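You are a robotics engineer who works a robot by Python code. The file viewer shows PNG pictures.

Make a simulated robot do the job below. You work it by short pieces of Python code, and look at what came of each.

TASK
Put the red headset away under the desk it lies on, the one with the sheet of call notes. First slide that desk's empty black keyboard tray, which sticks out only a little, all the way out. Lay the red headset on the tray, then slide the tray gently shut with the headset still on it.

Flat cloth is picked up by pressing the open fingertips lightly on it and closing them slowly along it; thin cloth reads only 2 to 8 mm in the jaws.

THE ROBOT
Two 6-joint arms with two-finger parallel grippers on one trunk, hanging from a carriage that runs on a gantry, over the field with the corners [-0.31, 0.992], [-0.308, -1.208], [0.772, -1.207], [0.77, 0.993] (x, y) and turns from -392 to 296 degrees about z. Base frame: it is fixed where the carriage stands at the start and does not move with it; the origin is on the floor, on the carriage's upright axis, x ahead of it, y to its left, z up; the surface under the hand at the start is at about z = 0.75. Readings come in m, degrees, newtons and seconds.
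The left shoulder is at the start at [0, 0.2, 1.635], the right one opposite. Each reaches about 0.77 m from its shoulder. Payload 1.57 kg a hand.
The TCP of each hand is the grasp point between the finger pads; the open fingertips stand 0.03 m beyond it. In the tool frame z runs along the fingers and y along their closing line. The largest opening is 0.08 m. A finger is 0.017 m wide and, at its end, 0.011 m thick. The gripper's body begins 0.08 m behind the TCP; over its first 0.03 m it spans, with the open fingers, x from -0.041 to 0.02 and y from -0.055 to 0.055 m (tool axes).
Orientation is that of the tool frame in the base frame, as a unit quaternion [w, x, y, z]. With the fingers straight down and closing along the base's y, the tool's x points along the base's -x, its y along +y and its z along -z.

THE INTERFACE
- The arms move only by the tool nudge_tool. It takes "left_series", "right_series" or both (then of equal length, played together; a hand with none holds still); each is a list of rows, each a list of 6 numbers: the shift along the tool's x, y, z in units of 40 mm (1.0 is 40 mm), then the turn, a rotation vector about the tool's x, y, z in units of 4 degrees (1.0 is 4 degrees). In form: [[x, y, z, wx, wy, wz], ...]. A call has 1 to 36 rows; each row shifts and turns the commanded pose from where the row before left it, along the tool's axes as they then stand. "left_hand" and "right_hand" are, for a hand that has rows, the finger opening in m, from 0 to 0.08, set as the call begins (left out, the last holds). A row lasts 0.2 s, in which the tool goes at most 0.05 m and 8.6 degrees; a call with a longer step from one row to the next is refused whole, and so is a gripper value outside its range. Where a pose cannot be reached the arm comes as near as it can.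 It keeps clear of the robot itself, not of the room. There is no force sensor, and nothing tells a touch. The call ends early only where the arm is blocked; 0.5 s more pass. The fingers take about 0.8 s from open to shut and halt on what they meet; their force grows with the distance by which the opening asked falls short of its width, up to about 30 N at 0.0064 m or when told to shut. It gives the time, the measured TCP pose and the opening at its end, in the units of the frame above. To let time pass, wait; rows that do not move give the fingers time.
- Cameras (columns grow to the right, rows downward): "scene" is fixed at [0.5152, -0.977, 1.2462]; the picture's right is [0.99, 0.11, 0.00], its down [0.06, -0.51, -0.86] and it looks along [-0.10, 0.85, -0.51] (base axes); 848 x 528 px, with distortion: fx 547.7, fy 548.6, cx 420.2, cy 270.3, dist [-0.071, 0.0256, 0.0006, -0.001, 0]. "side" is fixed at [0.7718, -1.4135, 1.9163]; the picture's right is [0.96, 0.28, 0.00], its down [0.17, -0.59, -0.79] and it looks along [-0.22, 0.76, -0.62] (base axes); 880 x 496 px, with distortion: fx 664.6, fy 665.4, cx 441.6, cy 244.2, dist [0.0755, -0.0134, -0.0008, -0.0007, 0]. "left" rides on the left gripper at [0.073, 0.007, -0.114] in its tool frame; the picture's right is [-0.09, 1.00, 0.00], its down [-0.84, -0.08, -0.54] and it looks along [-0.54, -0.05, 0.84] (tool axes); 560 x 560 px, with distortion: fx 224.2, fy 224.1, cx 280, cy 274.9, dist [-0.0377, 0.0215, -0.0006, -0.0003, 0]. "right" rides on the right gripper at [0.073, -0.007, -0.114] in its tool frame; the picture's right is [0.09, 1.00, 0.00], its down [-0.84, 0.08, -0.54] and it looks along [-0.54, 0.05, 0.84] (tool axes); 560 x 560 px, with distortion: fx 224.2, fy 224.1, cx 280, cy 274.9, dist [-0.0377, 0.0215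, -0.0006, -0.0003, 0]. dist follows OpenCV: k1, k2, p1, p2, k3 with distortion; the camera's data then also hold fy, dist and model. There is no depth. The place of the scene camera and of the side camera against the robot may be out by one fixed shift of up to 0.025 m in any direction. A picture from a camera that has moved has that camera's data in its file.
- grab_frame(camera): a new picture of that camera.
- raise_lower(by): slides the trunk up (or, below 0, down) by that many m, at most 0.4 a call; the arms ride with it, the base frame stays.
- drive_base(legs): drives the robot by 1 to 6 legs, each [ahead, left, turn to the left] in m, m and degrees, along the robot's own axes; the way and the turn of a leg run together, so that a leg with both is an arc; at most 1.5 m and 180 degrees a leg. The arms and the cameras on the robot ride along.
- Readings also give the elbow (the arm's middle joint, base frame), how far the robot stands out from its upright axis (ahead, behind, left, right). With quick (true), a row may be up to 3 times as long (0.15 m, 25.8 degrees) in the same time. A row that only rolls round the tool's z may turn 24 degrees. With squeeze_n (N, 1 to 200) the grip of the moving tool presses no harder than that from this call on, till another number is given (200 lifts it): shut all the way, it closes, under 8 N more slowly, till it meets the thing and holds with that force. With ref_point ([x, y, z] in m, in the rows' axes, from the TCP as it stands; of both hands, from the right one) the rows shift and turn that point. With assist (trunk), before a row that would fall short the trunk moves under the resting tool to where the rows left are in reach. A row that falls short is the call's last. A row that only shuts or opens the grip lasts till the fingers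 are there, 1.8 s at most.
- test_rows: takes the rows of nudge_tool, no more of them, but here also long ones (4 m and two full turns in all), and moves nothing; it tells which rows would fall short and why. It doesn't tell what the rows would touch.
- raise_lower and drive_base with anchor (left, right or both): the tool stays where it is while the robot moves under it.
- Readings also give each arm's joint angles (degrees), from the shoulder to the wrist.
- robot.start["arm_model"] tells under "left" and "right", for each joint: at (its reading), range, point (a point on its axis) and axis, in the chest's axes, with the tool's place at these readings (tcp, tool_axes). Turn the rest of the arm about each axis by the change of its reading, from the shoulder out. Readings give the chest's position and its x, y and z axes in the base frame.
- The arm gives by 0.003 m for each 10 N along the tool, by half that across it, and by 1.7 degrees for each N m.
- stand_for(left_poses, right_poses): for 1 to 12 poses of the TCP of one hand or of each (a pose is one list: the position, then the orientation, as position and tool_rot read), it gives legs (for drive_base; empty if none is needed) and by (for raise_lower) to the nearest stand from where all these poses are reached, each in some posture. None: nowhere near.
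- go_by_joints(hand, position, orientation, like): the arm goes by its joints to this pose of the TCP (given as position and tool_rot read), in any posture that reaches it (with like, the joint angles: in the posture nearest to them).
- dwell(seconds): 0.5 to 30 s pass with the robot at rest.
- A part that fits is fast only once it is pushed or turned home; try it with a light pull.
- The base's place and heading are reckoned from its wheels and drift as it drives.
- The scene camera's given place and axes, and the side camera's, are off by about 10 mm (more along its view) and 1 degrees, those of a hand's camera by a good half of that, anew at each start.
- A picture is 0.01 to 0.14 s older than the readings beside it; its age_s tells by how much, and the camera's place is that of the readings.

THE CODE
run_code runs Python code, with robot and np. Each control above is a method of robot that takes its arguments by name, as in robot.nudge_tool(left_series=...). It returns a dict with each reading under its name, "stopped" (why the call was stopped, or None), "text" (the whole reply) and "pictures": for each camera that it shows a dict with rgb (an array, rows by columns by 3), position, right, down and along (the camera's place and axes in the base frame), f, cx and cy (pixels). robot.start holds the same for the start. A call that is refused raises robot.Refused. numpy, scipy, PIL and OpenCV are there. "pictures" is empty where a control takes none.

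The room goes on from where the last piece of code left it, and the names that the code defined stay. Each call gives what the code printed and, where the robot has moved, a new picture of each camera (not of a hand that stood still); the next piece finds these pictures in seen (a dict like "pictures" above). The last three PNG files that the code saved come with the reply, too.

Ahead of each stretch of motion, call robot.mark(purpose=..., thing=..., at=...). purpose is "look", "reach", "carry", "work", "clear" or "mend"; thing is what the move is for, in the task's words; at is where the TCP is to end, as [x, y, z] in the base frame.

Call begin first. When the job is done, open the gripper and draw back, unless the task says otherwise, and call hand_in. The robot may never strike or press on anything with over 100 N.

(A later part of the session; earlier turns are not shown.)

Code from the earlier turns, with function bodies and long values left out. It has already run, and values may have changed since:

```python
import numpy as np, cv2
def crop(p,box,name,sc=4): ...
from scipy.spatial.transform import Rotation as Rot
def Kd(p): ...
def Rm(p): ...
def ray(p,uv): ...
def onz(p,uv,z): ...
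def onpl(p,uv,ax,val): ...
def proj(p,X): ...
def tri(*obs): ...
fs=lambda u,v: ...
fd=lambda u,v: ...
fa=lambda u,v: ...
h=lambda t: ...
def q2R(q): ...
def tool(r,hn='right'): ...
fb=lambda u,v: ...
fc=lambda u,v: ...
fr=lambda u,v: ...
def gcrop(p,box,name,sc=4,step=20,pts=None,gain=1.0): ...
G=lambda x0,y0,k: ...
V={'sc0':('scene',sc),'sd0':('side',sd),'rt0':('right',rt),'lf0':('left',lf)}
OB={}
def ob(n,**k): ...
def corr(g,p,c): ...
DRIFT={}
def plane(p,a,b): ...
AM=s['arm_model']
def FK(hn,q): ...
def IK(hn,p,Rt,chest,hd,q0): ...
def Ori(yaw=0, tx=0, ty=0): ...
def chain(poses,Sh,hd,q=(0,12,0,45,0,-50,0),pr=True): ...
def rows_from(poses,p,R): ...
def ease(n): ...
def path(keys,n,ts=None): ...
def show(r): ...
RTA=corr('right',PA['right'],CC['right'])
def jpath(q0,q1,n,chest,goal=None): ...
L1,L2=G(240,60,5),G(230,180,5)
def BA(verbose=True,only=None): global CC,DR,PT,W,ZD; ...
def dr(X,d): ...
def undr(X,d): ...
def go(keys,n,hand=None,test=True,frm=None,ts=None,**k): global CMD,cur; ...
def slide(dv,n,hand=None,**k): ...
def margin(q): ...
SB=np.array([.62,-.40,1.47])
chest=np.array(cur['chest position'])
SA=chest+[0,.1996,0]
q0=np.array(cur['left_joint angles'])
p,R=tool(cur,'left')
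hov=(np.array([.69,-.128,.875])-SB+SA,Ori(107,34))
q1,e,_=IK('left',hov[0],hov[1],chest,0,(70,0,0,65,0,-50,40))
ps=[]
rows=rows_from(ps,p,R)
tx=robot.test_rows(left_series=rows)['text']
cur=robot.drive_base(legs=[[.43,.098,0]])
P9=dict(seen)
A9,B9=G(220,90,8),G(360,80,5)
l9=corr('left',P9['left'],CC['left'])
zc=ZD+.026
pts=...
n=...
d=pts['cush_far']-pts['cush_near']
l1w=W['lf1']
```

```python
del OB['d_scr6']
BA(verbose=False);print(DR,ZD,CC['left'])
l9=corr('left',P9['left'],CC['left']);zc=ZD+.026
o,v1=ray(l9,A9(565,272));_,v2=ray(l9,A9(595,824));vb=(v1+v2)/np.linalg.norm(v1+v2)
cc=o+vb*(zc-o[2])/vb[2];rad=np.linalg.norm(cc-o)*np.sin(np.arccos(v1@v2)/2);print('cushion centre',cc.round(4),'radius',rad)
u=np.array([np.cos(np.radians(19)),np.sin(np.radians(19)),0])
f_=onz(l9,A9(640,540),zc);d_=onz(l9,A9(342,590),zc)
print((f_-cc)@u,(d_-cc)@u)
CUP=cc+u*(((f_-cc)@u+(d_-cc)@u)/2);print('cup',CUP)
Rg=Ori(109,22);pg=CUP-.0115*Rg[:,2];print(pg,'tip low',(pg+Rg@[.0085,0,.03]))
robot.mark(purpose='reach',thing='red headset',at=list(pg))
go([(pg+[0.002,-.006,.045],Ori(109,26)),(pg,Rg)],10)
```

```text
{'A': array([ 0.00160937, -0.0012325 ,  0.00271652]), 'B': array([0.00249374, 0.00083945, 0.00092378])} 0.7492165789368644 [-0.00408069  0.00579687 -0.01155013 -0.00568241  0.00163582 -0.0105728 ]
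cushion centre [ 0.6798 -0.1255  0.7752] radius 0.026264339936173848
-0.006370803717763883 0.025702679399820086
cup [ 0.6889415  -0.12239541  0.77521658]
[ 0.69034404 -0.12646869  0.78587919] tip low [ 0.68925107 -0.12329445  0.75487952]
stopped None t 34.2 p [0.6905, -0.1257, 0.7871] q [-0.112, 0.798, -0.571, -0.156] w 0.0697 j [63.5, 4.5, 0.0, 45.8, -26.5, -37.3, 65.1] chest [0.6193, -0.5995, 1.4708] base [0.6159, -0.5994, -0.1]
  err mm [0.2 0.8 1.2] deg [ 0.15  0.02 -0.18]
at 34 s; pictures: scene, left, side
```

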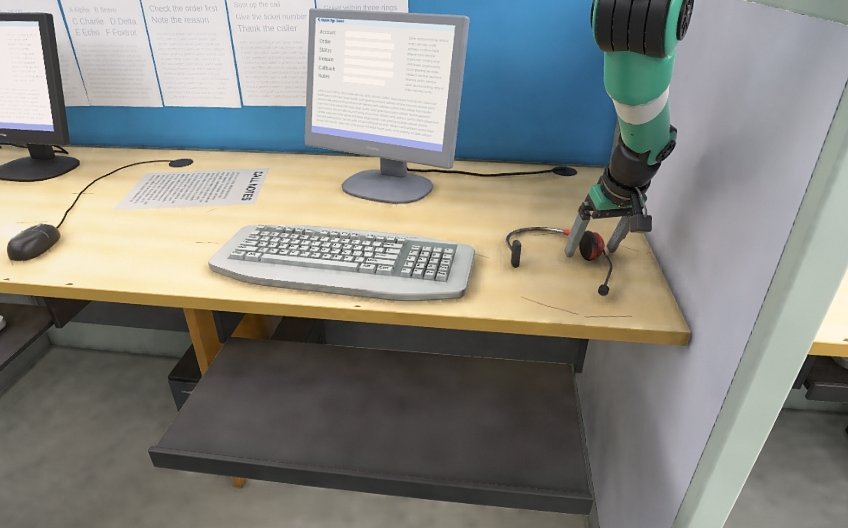

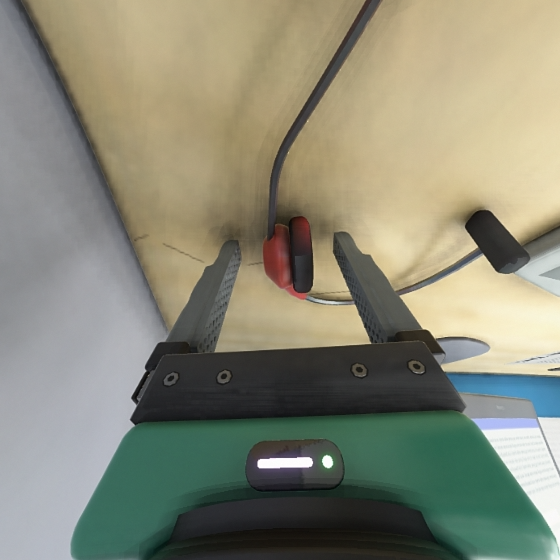

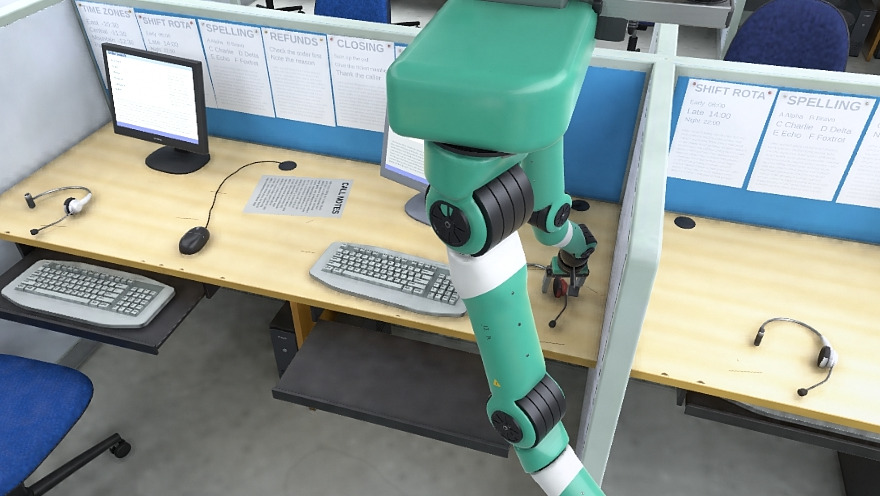

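```python
P10=dict(seen);r10=cur
robot.mark(purpose='reach',thing='red headset',at=list(pg))
cur=robot.nudge_tool(left_series=[[0]*6]*4,left_hand=0.0,squeeze_n=18);show(cur);r11=cur
```

```text
stopped None t 37.0 p [0.691, -0.1267, 0.7862] q [-0.112, 0.798, -0.571, -0.156] w 0.0264 j [63.3, 4.6, 0.0, 45.5, -26.6, -37.3, 65.4] chest [0.6193, -0.5994, 1.4708] base [0.6159, -0.5994, -0.1]
at 37 s; pictures: scene, left, side
```

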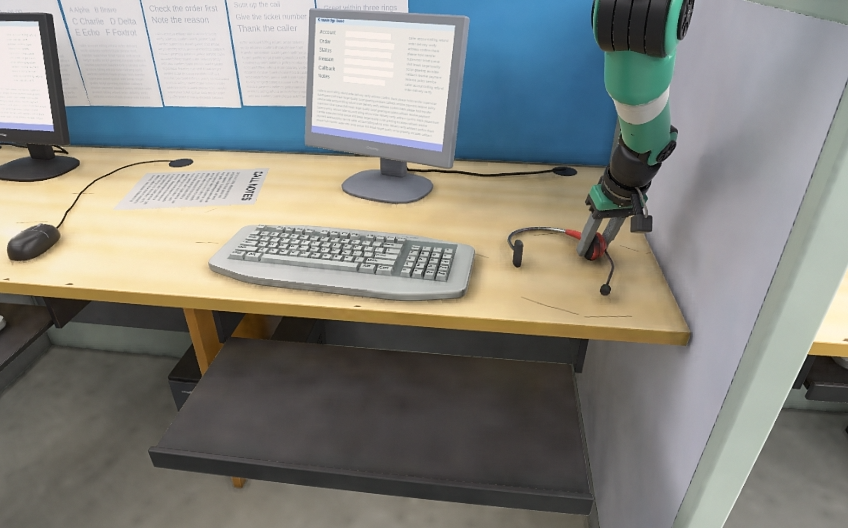

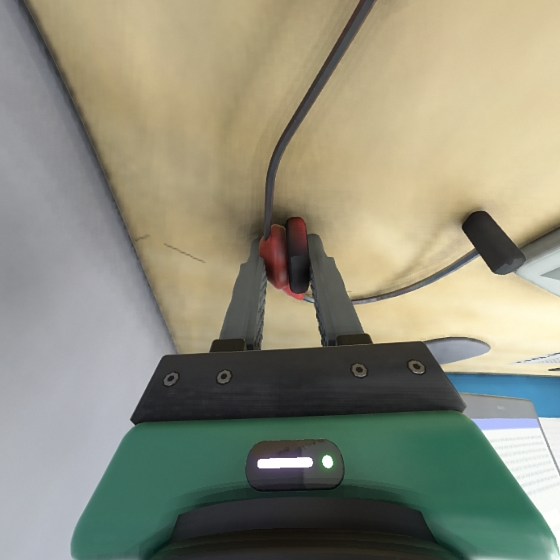

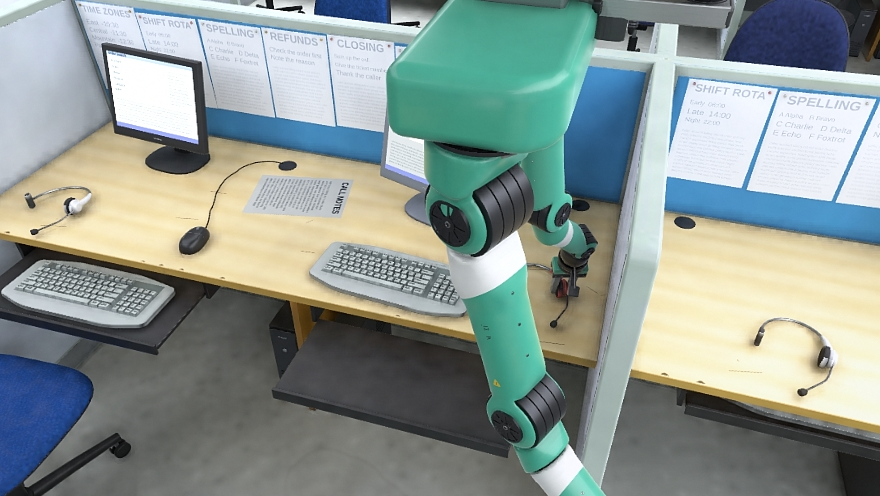

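```python
P11=dict(seen)
m=AM['left'];fa_=-np.array(m['axis'][4]);fa_/=np.linalg.norm(fa_)
F=np.array([fa_,[0,1,0],np.cross(fa_,[0,1,0])]).T
R0=Rot.from_rotvec(np.array([0,-1,0])*np.radians(-m['at'][5])).as_matrix()@np.array(m['tool_axes']).T
def rz(a):c,s_=np.cos(a),np.sin(a);return np.array([[c,-s_,0],[s_,c,0],[0,0,1]])
def ry(a):c,s_=np.cos(a),np.sin(a);return np.array([[c,0,s_],[0,1,0],[-s_,0,c]])
def aIK(p,Rt,Sh):
    w=np.array(p)-.225*Rt[:,2]-Sh;a0=np.arctan2(w[1],w[0]);r_=np.hypot(w[0],w[1]);Dd=np.hypot(r_,w[2]);L1_,L2_=.3047,.23745
    if Dd>L1_+L2_: return None
    ph=np.arctan2(r_,-w[2]);al=np.arccos((L1_**2+Dd**2-L2_**2)/(2*L1_*Dd));be=np.arccos((L2_**2+Dd**2-L1_**2)/(2*L2_*Dd))
    q1_=np.degrees(ph-al)-6.3;q13=np.degrees(ph+be)+8.1
    M=F.T@(rz(a0)@ry(-np.radians(q13-96.07))).T@Rt@R0.T@F
    b=np.arccos(np.clip(M[0,0],-1,1));a=np.arctan2(M[1,0],-M[2,0]);c=np.arctan2(M[0,1],M[0,2])
    return np.array([np.degrees(a0),q1_,0,q13-q1_,-np.degrees(a),-np.degrees(b),-np.degrees(c)])
print(aIK(*tool(cur,'left'),np.array(cur['chest position'])+[0,.1996,0]).round(1),cur['left_joint angles'])
def box(x,y,z,n=5): return np.array(np.meshgrid(np.linspace(*x,n),np.linspace(*y,n),np.linspace(*z,n))).reshape(3,-1).T
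TIP=box((-.0085,.0085),(-.011,.011),(.005,.03),2)
BODY=np.r_[box((-.0085,.0085),(-.018,.018),(-.08,.0),9),box((-.041,.02),(-.055,.055),(-.11,-.08),7),box((-.045,.035),(-.055,.055),(-.23,-.11),7),box((.065,.105),(-.012,.027),(-.145,-.105),3)]
def clear(p,Rt):
    X=BODY@Rt.T+p
    d1=np.hypot(np.maximum(-.322-X[:,1],0),np.maximum(np.maximum(.726-X[:,2],X[:,2]-.75),0))
    d2=np.hypot(np.maximum(-.305-X[:,1],0),np.maximum(np.maximum(.75-X[:,2],X[:,2]-.785),0))
    return min(d1.min(),d2.min())
def pushpose(x,ylip,Rt,zc=.642):
    X=TIP@Rt.T;i=X[:,1]>X[:,1].max()-.002;c=X[i].mean(0);c[1]=X[:,1].max()
    return np.array([x,ylip,zc])-c
def mg(q):
    if q is None: return -99
    return min(55+q[5],(q[3]-25)*.6,100-abs(q[0]),(155-abs(q[4]))*.5,165-abs(q[6]),-q[5]-12)
rng=np.random.default_rng(0);res=[]
for it in range(30000):
    Sh=np.array([rng.uniform(.0,.3),rng.uniform(-.75,-.5),rng.uniform(1.24,1.37)])
    yaw,tx,ty=rng.uniform(-20,60),rng.uniform(10,45),rng.uniform(0,45);Rt=Ori(yaw,tx,ty);xp=.39
    mm=99
    for yl in(-.58,-.30,-.5,-.4):
        mm=min(mm,mg(aIK(pushpose(xp,yl,Rt),Rt,Sh)))
        if mm<2:break
    if mm<2: continue
    c=clear(pushpose(xp,-.30,Rt),Rt)
    if c<.012: continue
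    mp=min(mg(aIK([.39,-.488,.684],Ori(0,22),Sh)),mg(aIK([.39,-.488,.684],Ori(0,22),np.r_[Sh[:2],1.35]))) 
    res.append((min(mm,c*500),mm,c,mp,*Sh,yaw,tx,ty))
res.sort(reverse=True)
np.set_printoptions(suppress=True,linewidth=160)
print(len(res));print(np.round(res[:15],3));print(np.round([x for x in res if x[3]>3][:15],3))
```

```text
[ 62.8   4.8   0.   45.  -26.7 -37.1  65.7] [63.3, 4.6, 0.0, 45.5, -26.6, -37.3, 65.4]
0
[]
[]
at 37 s; pictures: none, as the robot has not moved
```

```python
for o in[(0,0,40),(0,15,40),(0,25,45),(30,35,30),(60,40,15),(90,45,0),(90,55,0),(45,45,20)]:
    Rt=Ori(*o);print(o,Rt[:,2].round(2),round(clear(pushpose(.39,-.305,Rt),Rt),4))
res=[]
for it in range(60000):
    Sh=np.array([rng.uniform(.0,.4),rng.uniform(-.9,-.5),rng.uniform(1.15,1.37)])
    yaw,tx,ty=rng.uniform(-20,90),rng.uniform(10,60),rng.uniform(0,55);Rt=Ori(yaw,tx,ty);xp=.39
    mm=99
    for yl in(-.57,-.305,-.5,-.4):
        q=aIK(pushpose(xp,yl,Rt),Rt,Sh)
        mm=min(mm,mg(q))
        if mm<0:break
    if mm<0: continue
    c=clear(pushpose(xp,-.305,Rt),Rt)
    res.append((min(mm,c*500),mm,c,*Sh,yaw,tx,ty))
res.sort(reverse=True);print(len(res));print(np.round(res[:15],3))
```

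```text
(0, 0, 40) [ 0.    0.64 -0.77] 0.0205
(0, 15, 40) [ 0.26  0.62 -0.74] 0.0157
(0, 25, 45) [ 0.42  0.64 -0.64] 0.0189
(30, 35, 30) [ 0.29  0.64 -0.71] 0.0172
(60, 40, 15) [ 0.15  0.66 -0.74] 0.0158
(90, 45, 0) [ 0.    0.71 -0.71] 0.0378
(90, 55, 0) [ 0.    0.82 -0.57] 0.0545
(45, 45, 20) [ 0.33  0.67 -0.66] 0.017
1580
[[15.61  15.61   0.035  0.312 -0.821  1.152 17.519 23.914 45.264]
 [15.386 15.386  0.038  0.354 -0.83   1.197 89.108 45.437  2.982]
 [13.306 13.306  0.028  0.378 -0.857  1.182 76.023 40.72  19.878]
 [13.206 13.206  0.028  0.318 -0.862  1.152 24.891 22.025 41.848]
 [13.116 13.116  0.03   0.391 -0.85   1.185 67.263 38.977 30.923]
 [12.98  13.299  0.026  0.287 -0.781  1.197  0.991 15.575 45.35 ]
 [12.974 16.521  0.026  0.243 -0.818  1.15  -1.664 17.479 47.025]
 [12.055 12.055  0.025  0.267 -0.842  1.172 19.248 39.529 40.738]
 [12.048 12.048  0.034  0.276 -0.831  1.17  73.586 51.022  2.533]
 [12.032 12.129  0.024  0.196 -0.79   1.177 18.956 38.647 39.896]
 [12.017 15.113  0.024  0.351 -0.85   1.187 68.437 41.673 16.409]
 [11.98  13.018  0.024  0.288 -0.793  1.172 -9.714 11.092 46.885]
 [11.934 12.31   0.024  0.305 -0.868  1.15  34.392 32.235 34.662]
 [11.923 11.923  0.034  0.269 -0.806  1.152 15.238 31.373 47.061]
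 [11.655 11.676  0.023  0.304 -0.786  1.163  9.936 20.146 41.249]]
at 37 s; pictures: none, as the robot has not moved
```

```python
res=[];xp=.39
def pushO(a,b,u): return Ori(*(np.array(a)+(np.array(b)-np.array(a))*u))
for it in range(120000):
    Sh=np.array([rng.uniform(.05,.3),rng.uniform(-.70,-.52),rng.uniform(1.22,1.36)])
    a=(0,rng.uniform(10,40),rng.uniform(0,25));b=(0,rng.uniform(0,25),rng.uniform(40,48))
    mm=99
    for u_ in(0,1,.25,.5,.75):
        Rt=pushO(a,b,u_);q=aIK(pushpose(xp,-.565+.26*u_,Rt),Rt,Sh)
        mm=min(mm,mg(q))
        if mm<4:break
    if mm<4: continue
    c=min(clear(pushpose(xp,-.565+.26*u_,pushO(a,b,u_)),pushO(a,b,u_)) for u_ in(.85,1))
    mp=max(min(mg(aIK([.39,-.488,.684],Ori(0,22),np.r_[Sh[:2],z])),5+mg(aIK([.39,-.495,.735],Ori(0,24),np.r_[Sh[:2],z]))) for z in(1.35,1.365,1.38,1.395))
    res.append((min(mm,c*500,mp*1.5),mm,c,mp,*Sh,*a[1:],*b[1:]))
res.sort(reverse=True);print(len(res));print(np.round(res[:15],3))
```

```text
13296
[[15.762 15.88   0.032 11.536  0.175 -0.622  1.269 33.462  4.641  8.456 47.106]
 [15.746 15.746  0.033 11.494  0.25  -0.589  1.3   25.212  3.19   7.182 47.412]
 [15.72  17.062  0.031 11.304  0.211 -0.606  1.247 33.045  6.911 11.642 47.746]
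 [15.716 15.716  0.032 11.374  0.192 -0.611  1.281 31.201  7.248  7.302 46.959]
 [15.651 16.562  0.033 10.434  0.185 -0.626  1.256 37.912  2.562  7.807 47.853]
 [15.635 15.635  0.032 11.415  0.229 -0.611  1.271 38.427  5.303  6.442 47.071]
 [15.542 17.011  0.031 14.188  0.187 -0.59   1.281 35.333 12.252 11.393 47.49 ]
 [15.529 16.305  0.033 10.353  0.202 -0.613  1.249 35.148  6.316  8.97  47.945]
 [15.414 15.414  0.031 10.817  0.186 -0.621  1.276 30.143  2.938  8.691 46.91 ]
 [15.412 16.13   0.031 10.467  0.18  -0.63   1.263 37.289  2.152 12.518 47.619]
 [15.383 15.383  0.031 12.505  0.159 -0.604  1.267 35.98   8.341  9.642 47.309]
 [15.35  15.35   0.033 12.41   0.176 -0.612  1.275 32.794 14.681  8.244 47.817]
 [15.312 15.585  0.031 11.012  0.138 -0.605  1.261 37.144  7.143 11.633 47.293]
 [15.3   15.3    0.031 11.218  0.209 -0.605  1.282 32.004  0.554  4.395 46.424]
 [15.298 17.108  0.031 10.799  0.23  -0.616  1.257 30.296 12.452  8.452 46.601]]
at 37 s; pictures: none, as the robot has not moved
```

```python
robot.mark(purpose='carry',thing='red headset',at=[.39,-.488,.684])
cur=robot.raise_lower(by=.08);show(cur);r12=cur
```

```text
stopped None t 38.4 p [0.6921, -0.1274, 0.8658] q [-0.112, 0.799, -0.57, -0.157] w 0.0264 j [63.5, 4.7, 0.0, 45.1, -26.7, -36.9, 65.4] chest [0.6195, -0.5988, 1.5505] base [0.6159, -0.5994, -0.1]
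at 38 s; pictures: scene, right, left, side
```

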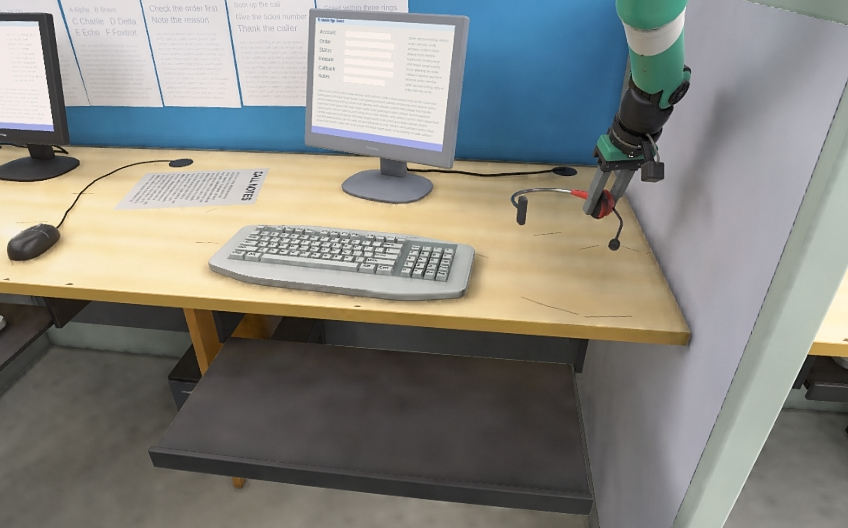

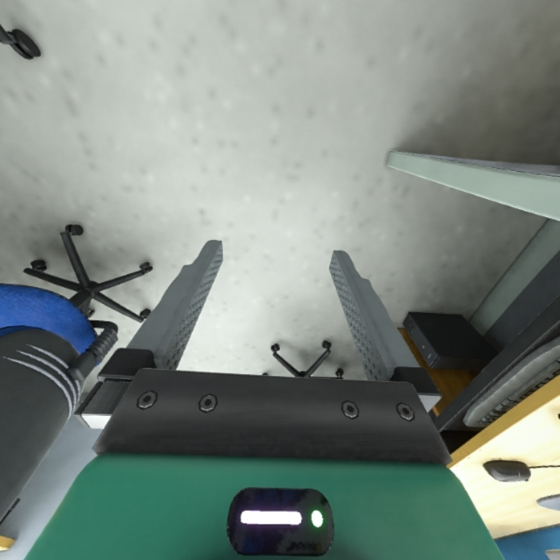

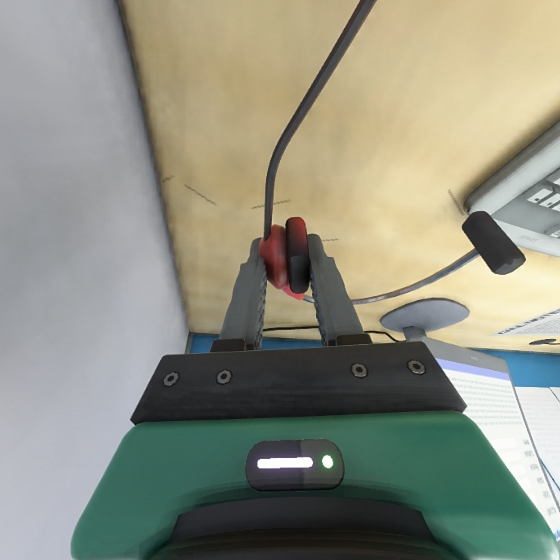

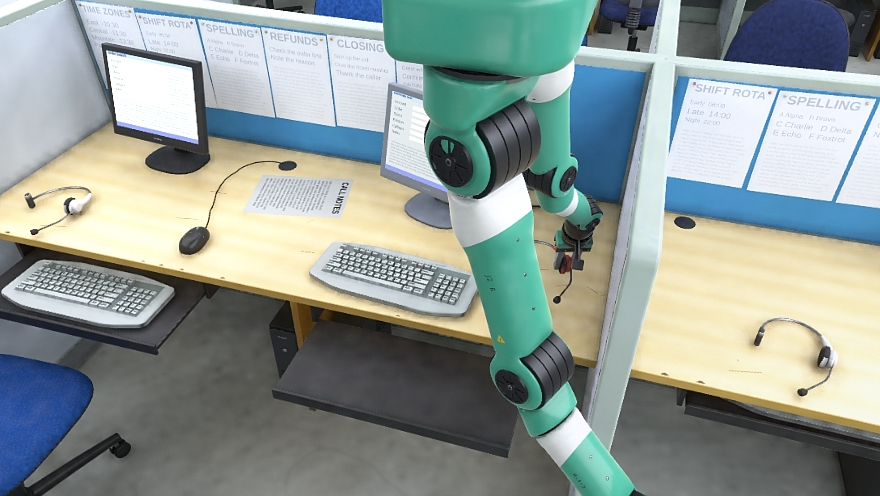

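```python
P12=dict(seen)
robot.mark(purpose='carry',thing='red headset',at=[.39,-.488,.684])
cur=robot.drive_base(legs=[[.18-.6195,-.78+.5988,0]]);show(cur);r13=cur
assert not cur['stopped']
Sh=np.array(cur['chest position'])+[0,.1996,0]
p,R=tool(cur,'left')
# level swing about the shoulder
goal=np.array([.385,-.498,p[2]])
a0,a1=np.arctan2(*(p-Sh)[1::-1]),np.arctan2(*(goal-Sh)[1::-1]);ra,rb=np.hypot(*(p-Sh)[:2]),np.hypot(*(goal-Sh)[:2])
ps=[]
for u_ in ease(19):
    a=a0+(a1-a0)*u_;rr=ra+(rb-ra)*u_
    ps.append((np.array([Sh[0]+rr*np.cos(a),Sh[1]+rr*np.sin(a),p[2]]),Ori(109*(1-u_),22)))
for a,b in ps[::3]: print(a.round(3),aIK(a,b,Sh).round(0))
rows=rows_from(ps,p,R);tx=robot.test_rows(left_series=rows)['text'];print(tx)
assert 'every row is in reach' in tx
cur=robot.nudge_tool(left_series=rows);show(cur);r14=cur
```

```text
stopped None t 41.5 p [0.2499, -0.3049, 0.8665] q [-0.112, 0.797, -0.572, -0.156] w 0.0264 j [63.5, 4.6, 0.0, 45.6, -26.6, -37.2, 65.2] chest [0.1771, -0.7785, 1.5506] base [0.1805, -0.7775, -0.6]
[ 0.257 -0.309  0.866] [ 61.   4.   0.  46. -26. -37.  63.]
[ 0.286 -0.327  0.866] [ 56.   1.   0.  50. -22. -35.  52.]
[ 0.32  -0.358  0.866] [ 50.  -3.   0.  55. -16. -32.  34.]
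[ 0.35  -0.397  0.866] [ 44.  -6.   0.  58.  -5. -30.  10.]
[ 0.371 -0.439  0.866] [ 39.  -8.   0.  60.   7. -31. -15.]
[ 0.381 -0.474  0.866] [ 36.  -9.   0.  61.  16. -33. -36.]
[ 0.385 -0.498  0.866] [ 33.  -9.   0.  61.  21. -35. -49.]
every row is in reach
stopped None t 45.7 p [0.3846, -0.4986, 0.8653] q [0.19, -0.002, 0.982, 0.001] w 0.0264 j [33.6, -9.8, 0.0, 61.8, 20.5, -35.1, -48.1] chest [0.1768, -0.7786, 1.5506] base [0.1802, -0.7776, -0.6]
at 46 s; pictures: scene, right, left, side
```

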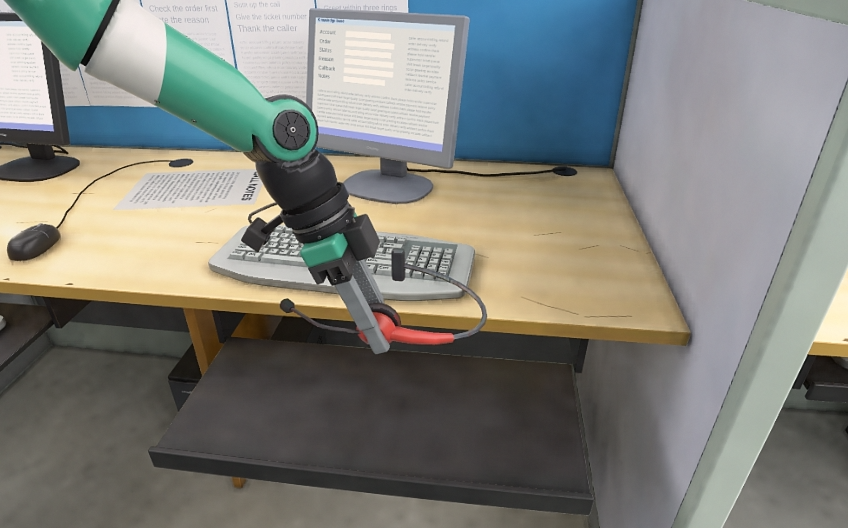

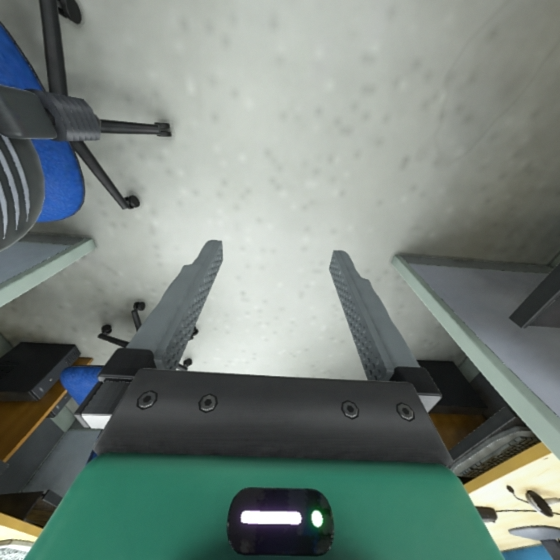

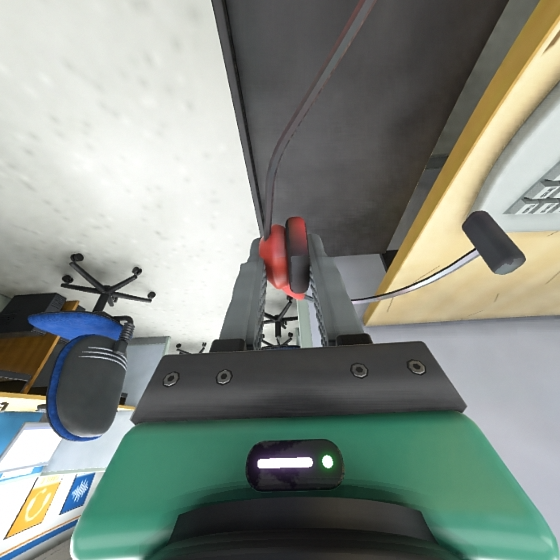

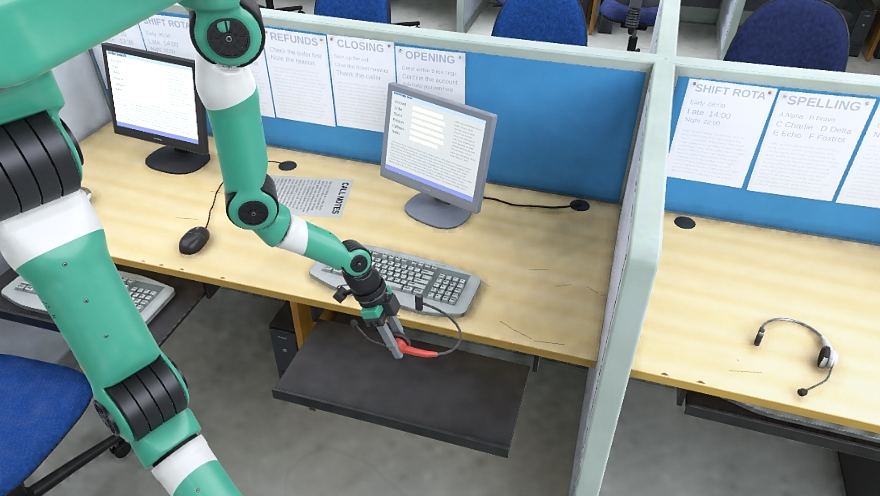

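```python
P14=dict(seen);l14=corr('left',P14['left'],CC['left']);S=W['sc0']
def edge_u(img,v,u0,u1,ch=None):
    a=img[v-1:v+2,u0:u1].astype(float).mean(0).mean(1);g=np.abs(np.diff(a));i=g.argmax();lo,hi=max(i-1,0),min(i+2,len(g))
    return u0+.5+(g[lo:hi]*np.arange(lo,hi)).sum()/g[lo:hi].sum(),v
im=P14['left']['rgb']
print('lip outer',[onz(l14,edge_u(im,v,u0-8,u0+5),.6555).round(4) for v,u0 in[(10,213),(100,232),(200,252)]])
print('desk lower edge',[onz(l14,edge_u(im,v,u0-8,u0+8),.7262).round(4) for v,u0 in[(60,494),(150,447),(240,402)]])
tp=tri((l14,(494,243)),(S,(398,264.5)));print('tpad',tp)
print('tpad from hand',onz(l14,(494,243),.7736+.0795).round(4),'band',[onz(l14,uv,z).round(3) for uv,z in[((475,254),.852),((440,274),.848),((410,288),.845)]])
print('chair',onz(corr('right',P14['right'],CC['right']),(165,129),.04),tri((corr('right',P14['right'],CC['right']),(100,119)),(RTA,(86,112))))
gcrop(P14['left'],(200,0,560,340),'a.png',4,gain=1.3)
```

```text
lip outer [array([ 0.2906, -0.5462,  0.6555]), array([ 0.3534, -0.5462,  0.6555]), array([ 0.4851, -0.546 ,  0.6555])]
desk lower edge [array([ 0.3281, -0.3233,  0.7262]), array([ 0.3929, -0.3217,  0.7262]), array([ 0.5245, -0.3219,  0.7262])]
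tpad (array([ 0.39  , -0.3555,  0.8527]), [0.0026, 0.0026])
tpad from hand [ 0.3923 -0.3517  0.8531] band [array([ 0.405, -0.356,  0.852]), array([ 0.436, -0.365,  0.848]), array([ 0.462, -0.379,  0.845])]
chair [ 0.37312146 -1.50449172  0.04      ] (array([ 0.3607, -1.5051,  0.3764]), [0.0045, 0.0045])
at 46 s; pictures: a.png
```

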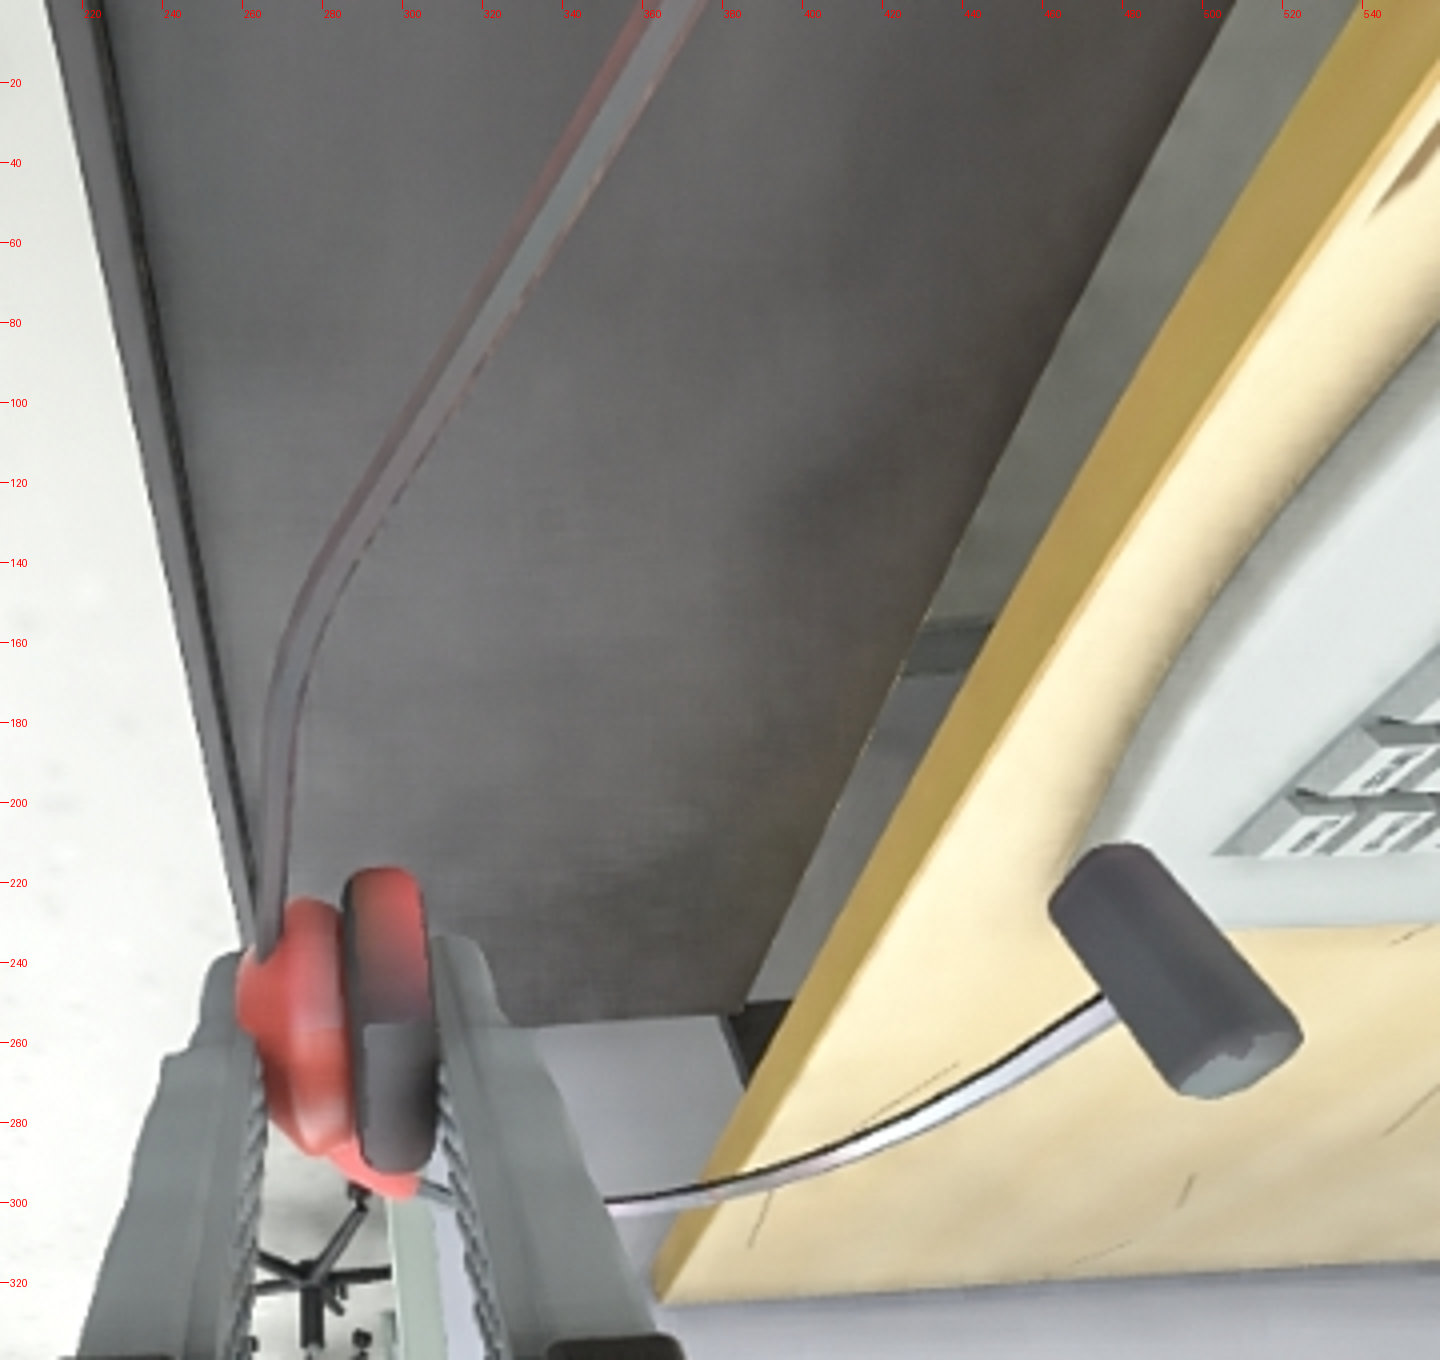

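```python
robot.mark(purpose='carry',thing='red headset',at=[.385,-.490,.684])
cur=robot.raise_lower(by=-.16);show(cur)
assert not cur['stopped']
go([(np.array([.385,-.490,.6838]),Ori(0,22))],6);r15=cur
```

```text
stopped None t 48.1 p [0.3847, -0.4992, 0.706] q [0.19, -0.002, 0.982, 0.001] w 0.0264 j [33.6, -10.1, 0.0, 62.5, 20.3, -35.5, -47.7] chest [0.1773, -0.7783, 1.389] base [0.1802, -0.7776, -0.6]
stopped None t 49.6 p [0.3843, -0.4888, 0.684] q [0.19, 0.002, 0.982, 0.0] w 0.0264 j [36.8, -4.0, 0.0, 48.1, 27.3, -29.0, -58.9] chest [0.1775, -0.7782, 1.3893] base [0.1802, -0.7776, -0.6]
  err mm [-0.7  1.2  0.2] deg [ 0.04  0.1  -0.22]
at 50 s; pictures: scene, right, left, side
```

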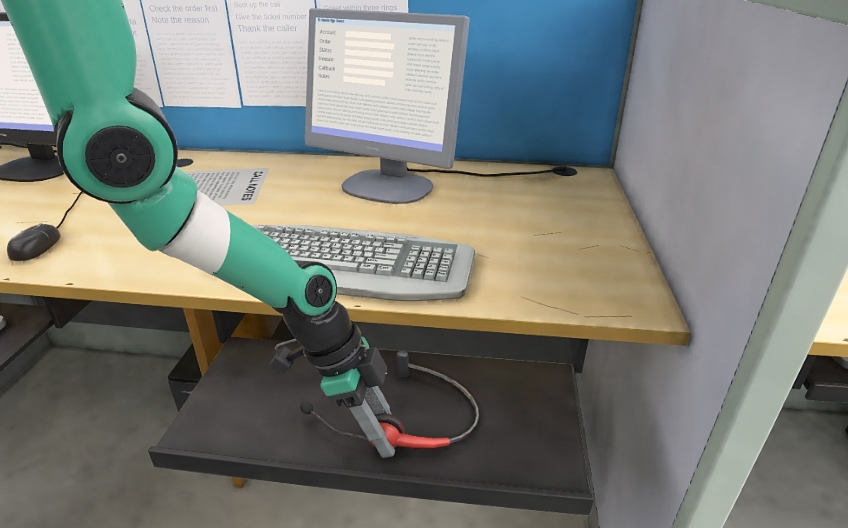

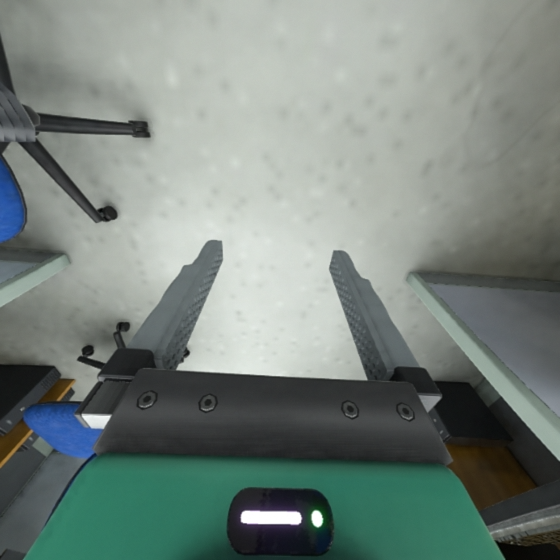

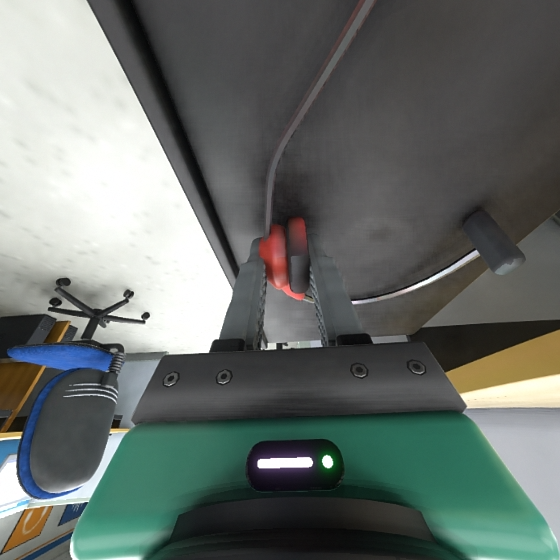

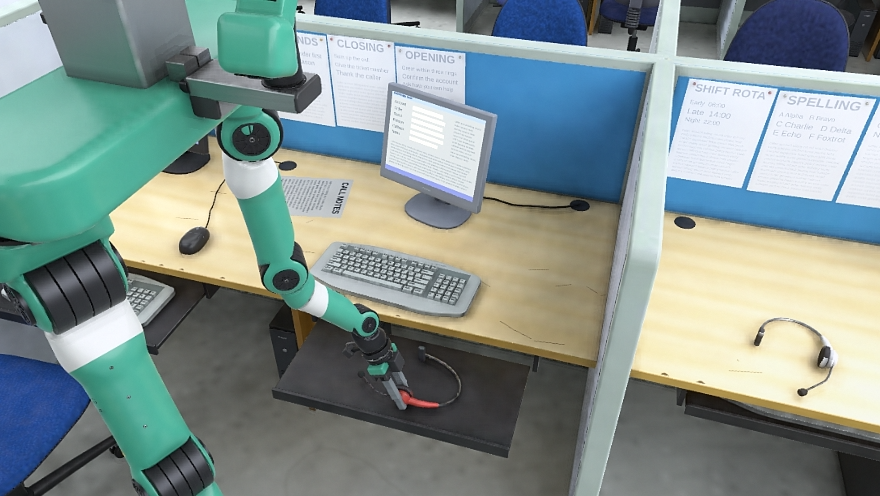

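```python
P15=dict(seen)
Sh=np.array(cur['chest position'])+[0,.1996,0]
xp=.385;OA,OE=(0,28,14),(0,10,45)
for z in(1.28,1.295,1.31):
    print(z,[round(mg(aIK(pushpose(xp,-.565+.26*u_,pushO(OA,OE,u_)),pushO(OA,OE,u_),np.r_[Sh[:2],z]))) for u_ in np.linspace(0,1,7)])
p,R=tool(cur,'left')
ps=[(p,R)]*4+path([(p,R),(p+[-.004,0,.066],Ori(0,25))],6)
rows=rows_from(ps,p,R);tx=robot.test_rows(left_series=rows)['text'];print(tx)
assert 'every row is in reach' in tx
robot.mark(purpose='clear',thing='red headset',at=list(ps[-1][0]))
cur=robot.nudge_tool(left_series=rows,left_hand=.052);show(cur);r16=cur
```

```text
1.28 [5, 6, 7, 9, 11, 14, 17]
1.295 [8, 9, 10, 12, 14, 17, 14]
1.31 [11, 12, 13, 15, 18, 17, 6]
every row is in reach
stopped None t 52.7 p [0.3808, -0.4905, 0.7505] q [0.216, 0.002, 0.976, -0.001] w 0.0517 j [40.7, -16.6, 0.0, 79.7, 22.5, -45.8, -53.8] chest [0.1775, -0.7782, 1.3893] base [0.1802, -0.7776, -0.6]
at 53 s; pictures: scene, left, side
```

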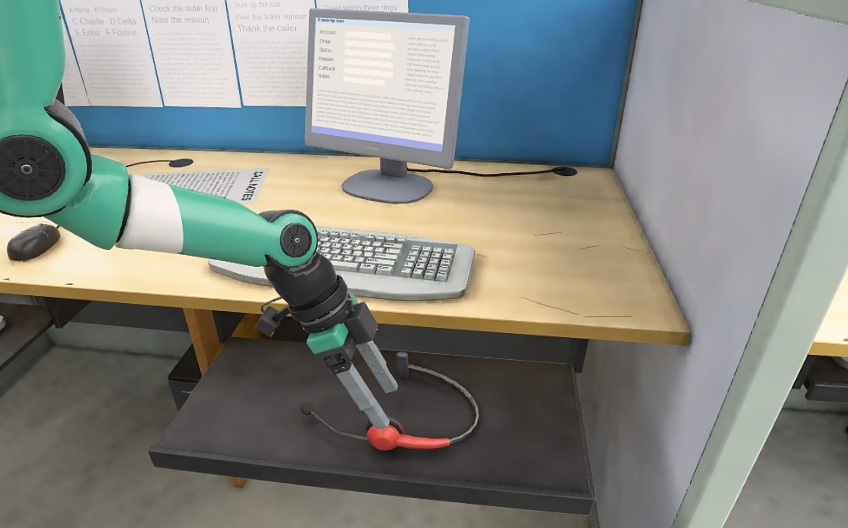

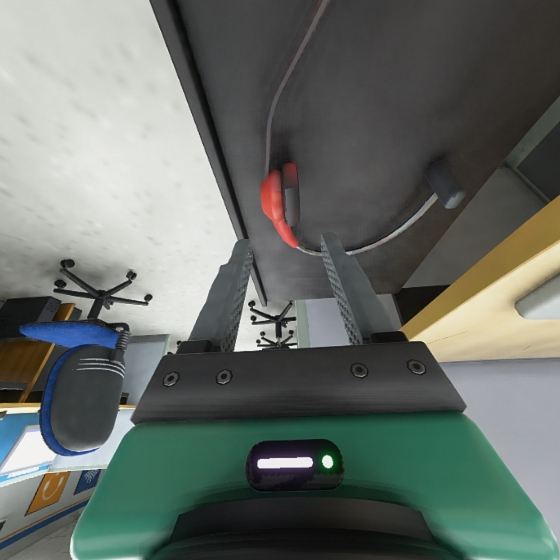

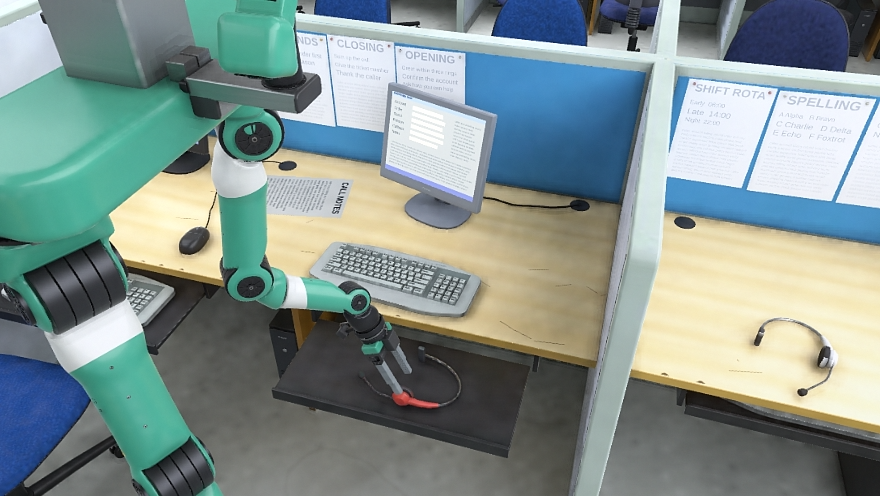

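```python
P16=dict(seen)
Y0=-.564
RA=pushO(OA,OE,0);pa=pushpose(xp,Y0,RA);print(pa)
robot.mark(purpose='reach',thing='black keyboard tray',at=list(pa))
go([(pa+[0,0,.089],RA)],7,hand=0.0)
assert not cur['stopped']
cur=robot.raise_lower(by=-.089);show(cur);r17=cur
```

```text
[ 0.37091585 -0.58204677  0.66504047]
stopped None t 54.6 p [0.3715, -0.5807, 0.7535] q [0.243, 0.026, 0.962, 0.119] w 0.0 j [-30.3, -22.1, 0.0, 80.5, -37.0, -45.5, 51.1] chest [0.1775, -0.7782, 1.3893] base [0.1802, -0.7776, -0.6]
  err mm [ 0.6  1.3 -0.5] deg [-0.01 -0.4   0.36]
stopped None t 56.3 p [0.3716, -0.5814, 0.6653] q [0.243, 0.025, 0.962, 0.118] w 0.0 j [-30.0, -22.0, 0.0, 80.3, -36.8, -45.3, 50.9] chest [0.1782, -0.7792, 1.3016] base [0.1802, -0.7776, -0.6]
at 56 s; pictures: scene, right, left, side
```

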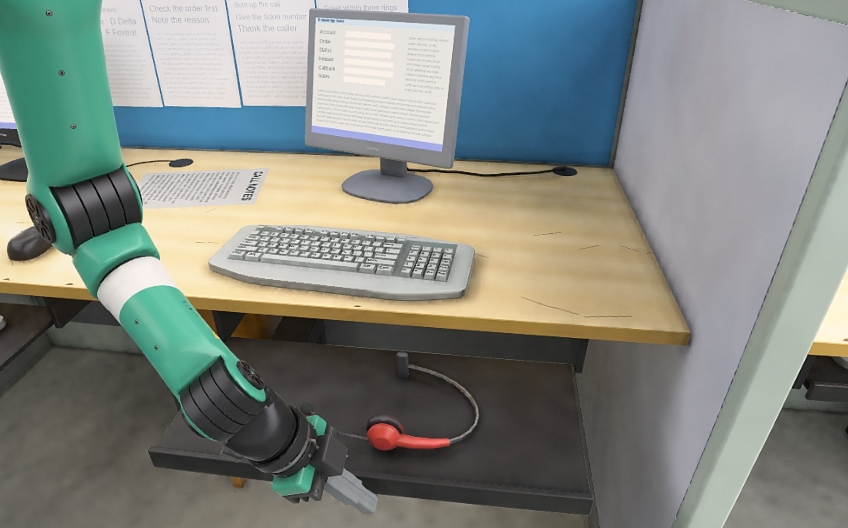

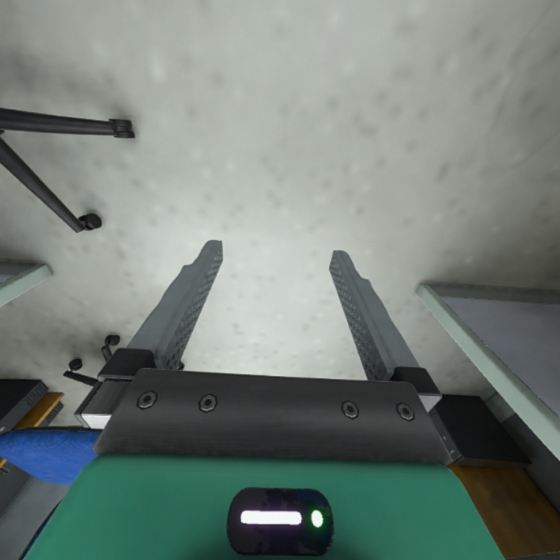

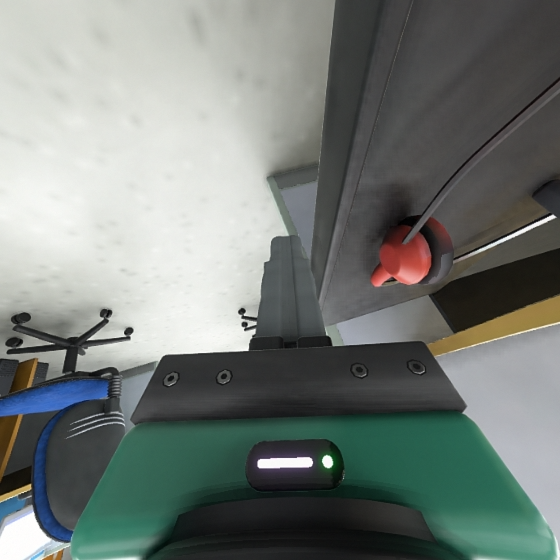

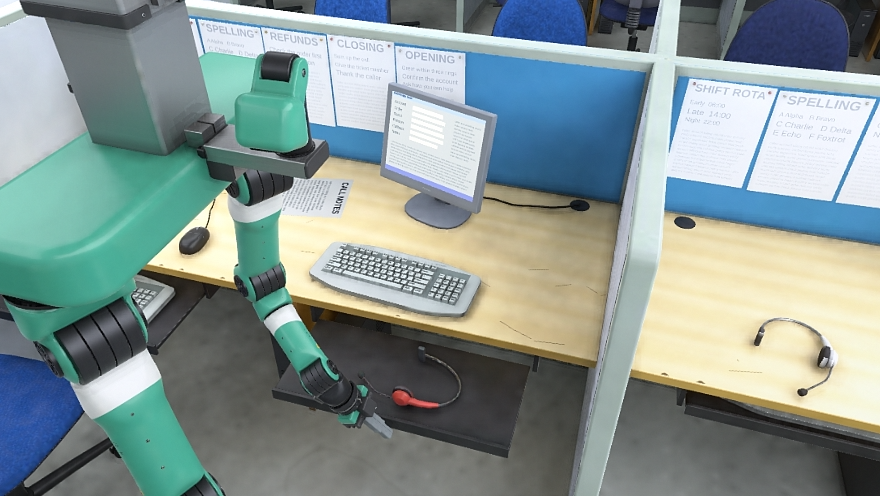

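```python
P17=dict(seen)
def PP(y):
    Rt=pushO(OA,OE,min((y-Y0)/.25,1));return pushpose(xp,y,Rt),Rt
Y1=-.333
n=28;uu=np.arange(1,n+1)/n;uu=.3*uu+.7*(.5-.5*np.cos(np.pi*uu))
ps=[PP(Y0+(Y1-Y0)*u_) for u_ in uu]
print('min clear',min(clear(*x) for x in ps),clear(*PP(-.30)))
p,R=tool(cur,'left');rows=rows_from(ps,p,R)
tx=robot.test_rows(left_series=rows_from(ps+[PP(-.315),PP(-.297)],p,R))['text'];print(tx)
assert 'every row is in reach' in tx
robot.mark(purpose='work',thing='black keyboard tray',at=list(PP(-.31)[0]))
cur=robot.nudge_tool(left_series=rows);show(cur);CMD=ps[-1];r18=cur
print((tool(cur,'left')[0]-CMD[0])*1000)
```

```text
min clear 0.05015557862294395 0.022075308317350828
every row is in reach
stopped None t 62.4 p [0.3872, -0.3632, 0.6567] q [0.093, 0.038, 0.927, 0.363] w 0.0 j [22.6, -2.1, 0.0, 50.8, -64.8, -36.8, 23.5] chest [0.1779, -0.7796, 1.3016] base [0.1802, -0.7776, -0.6]
[-0.21994734 -1.04912633 -0.71494143]
at 62 s; pictures: scene, left, side
```

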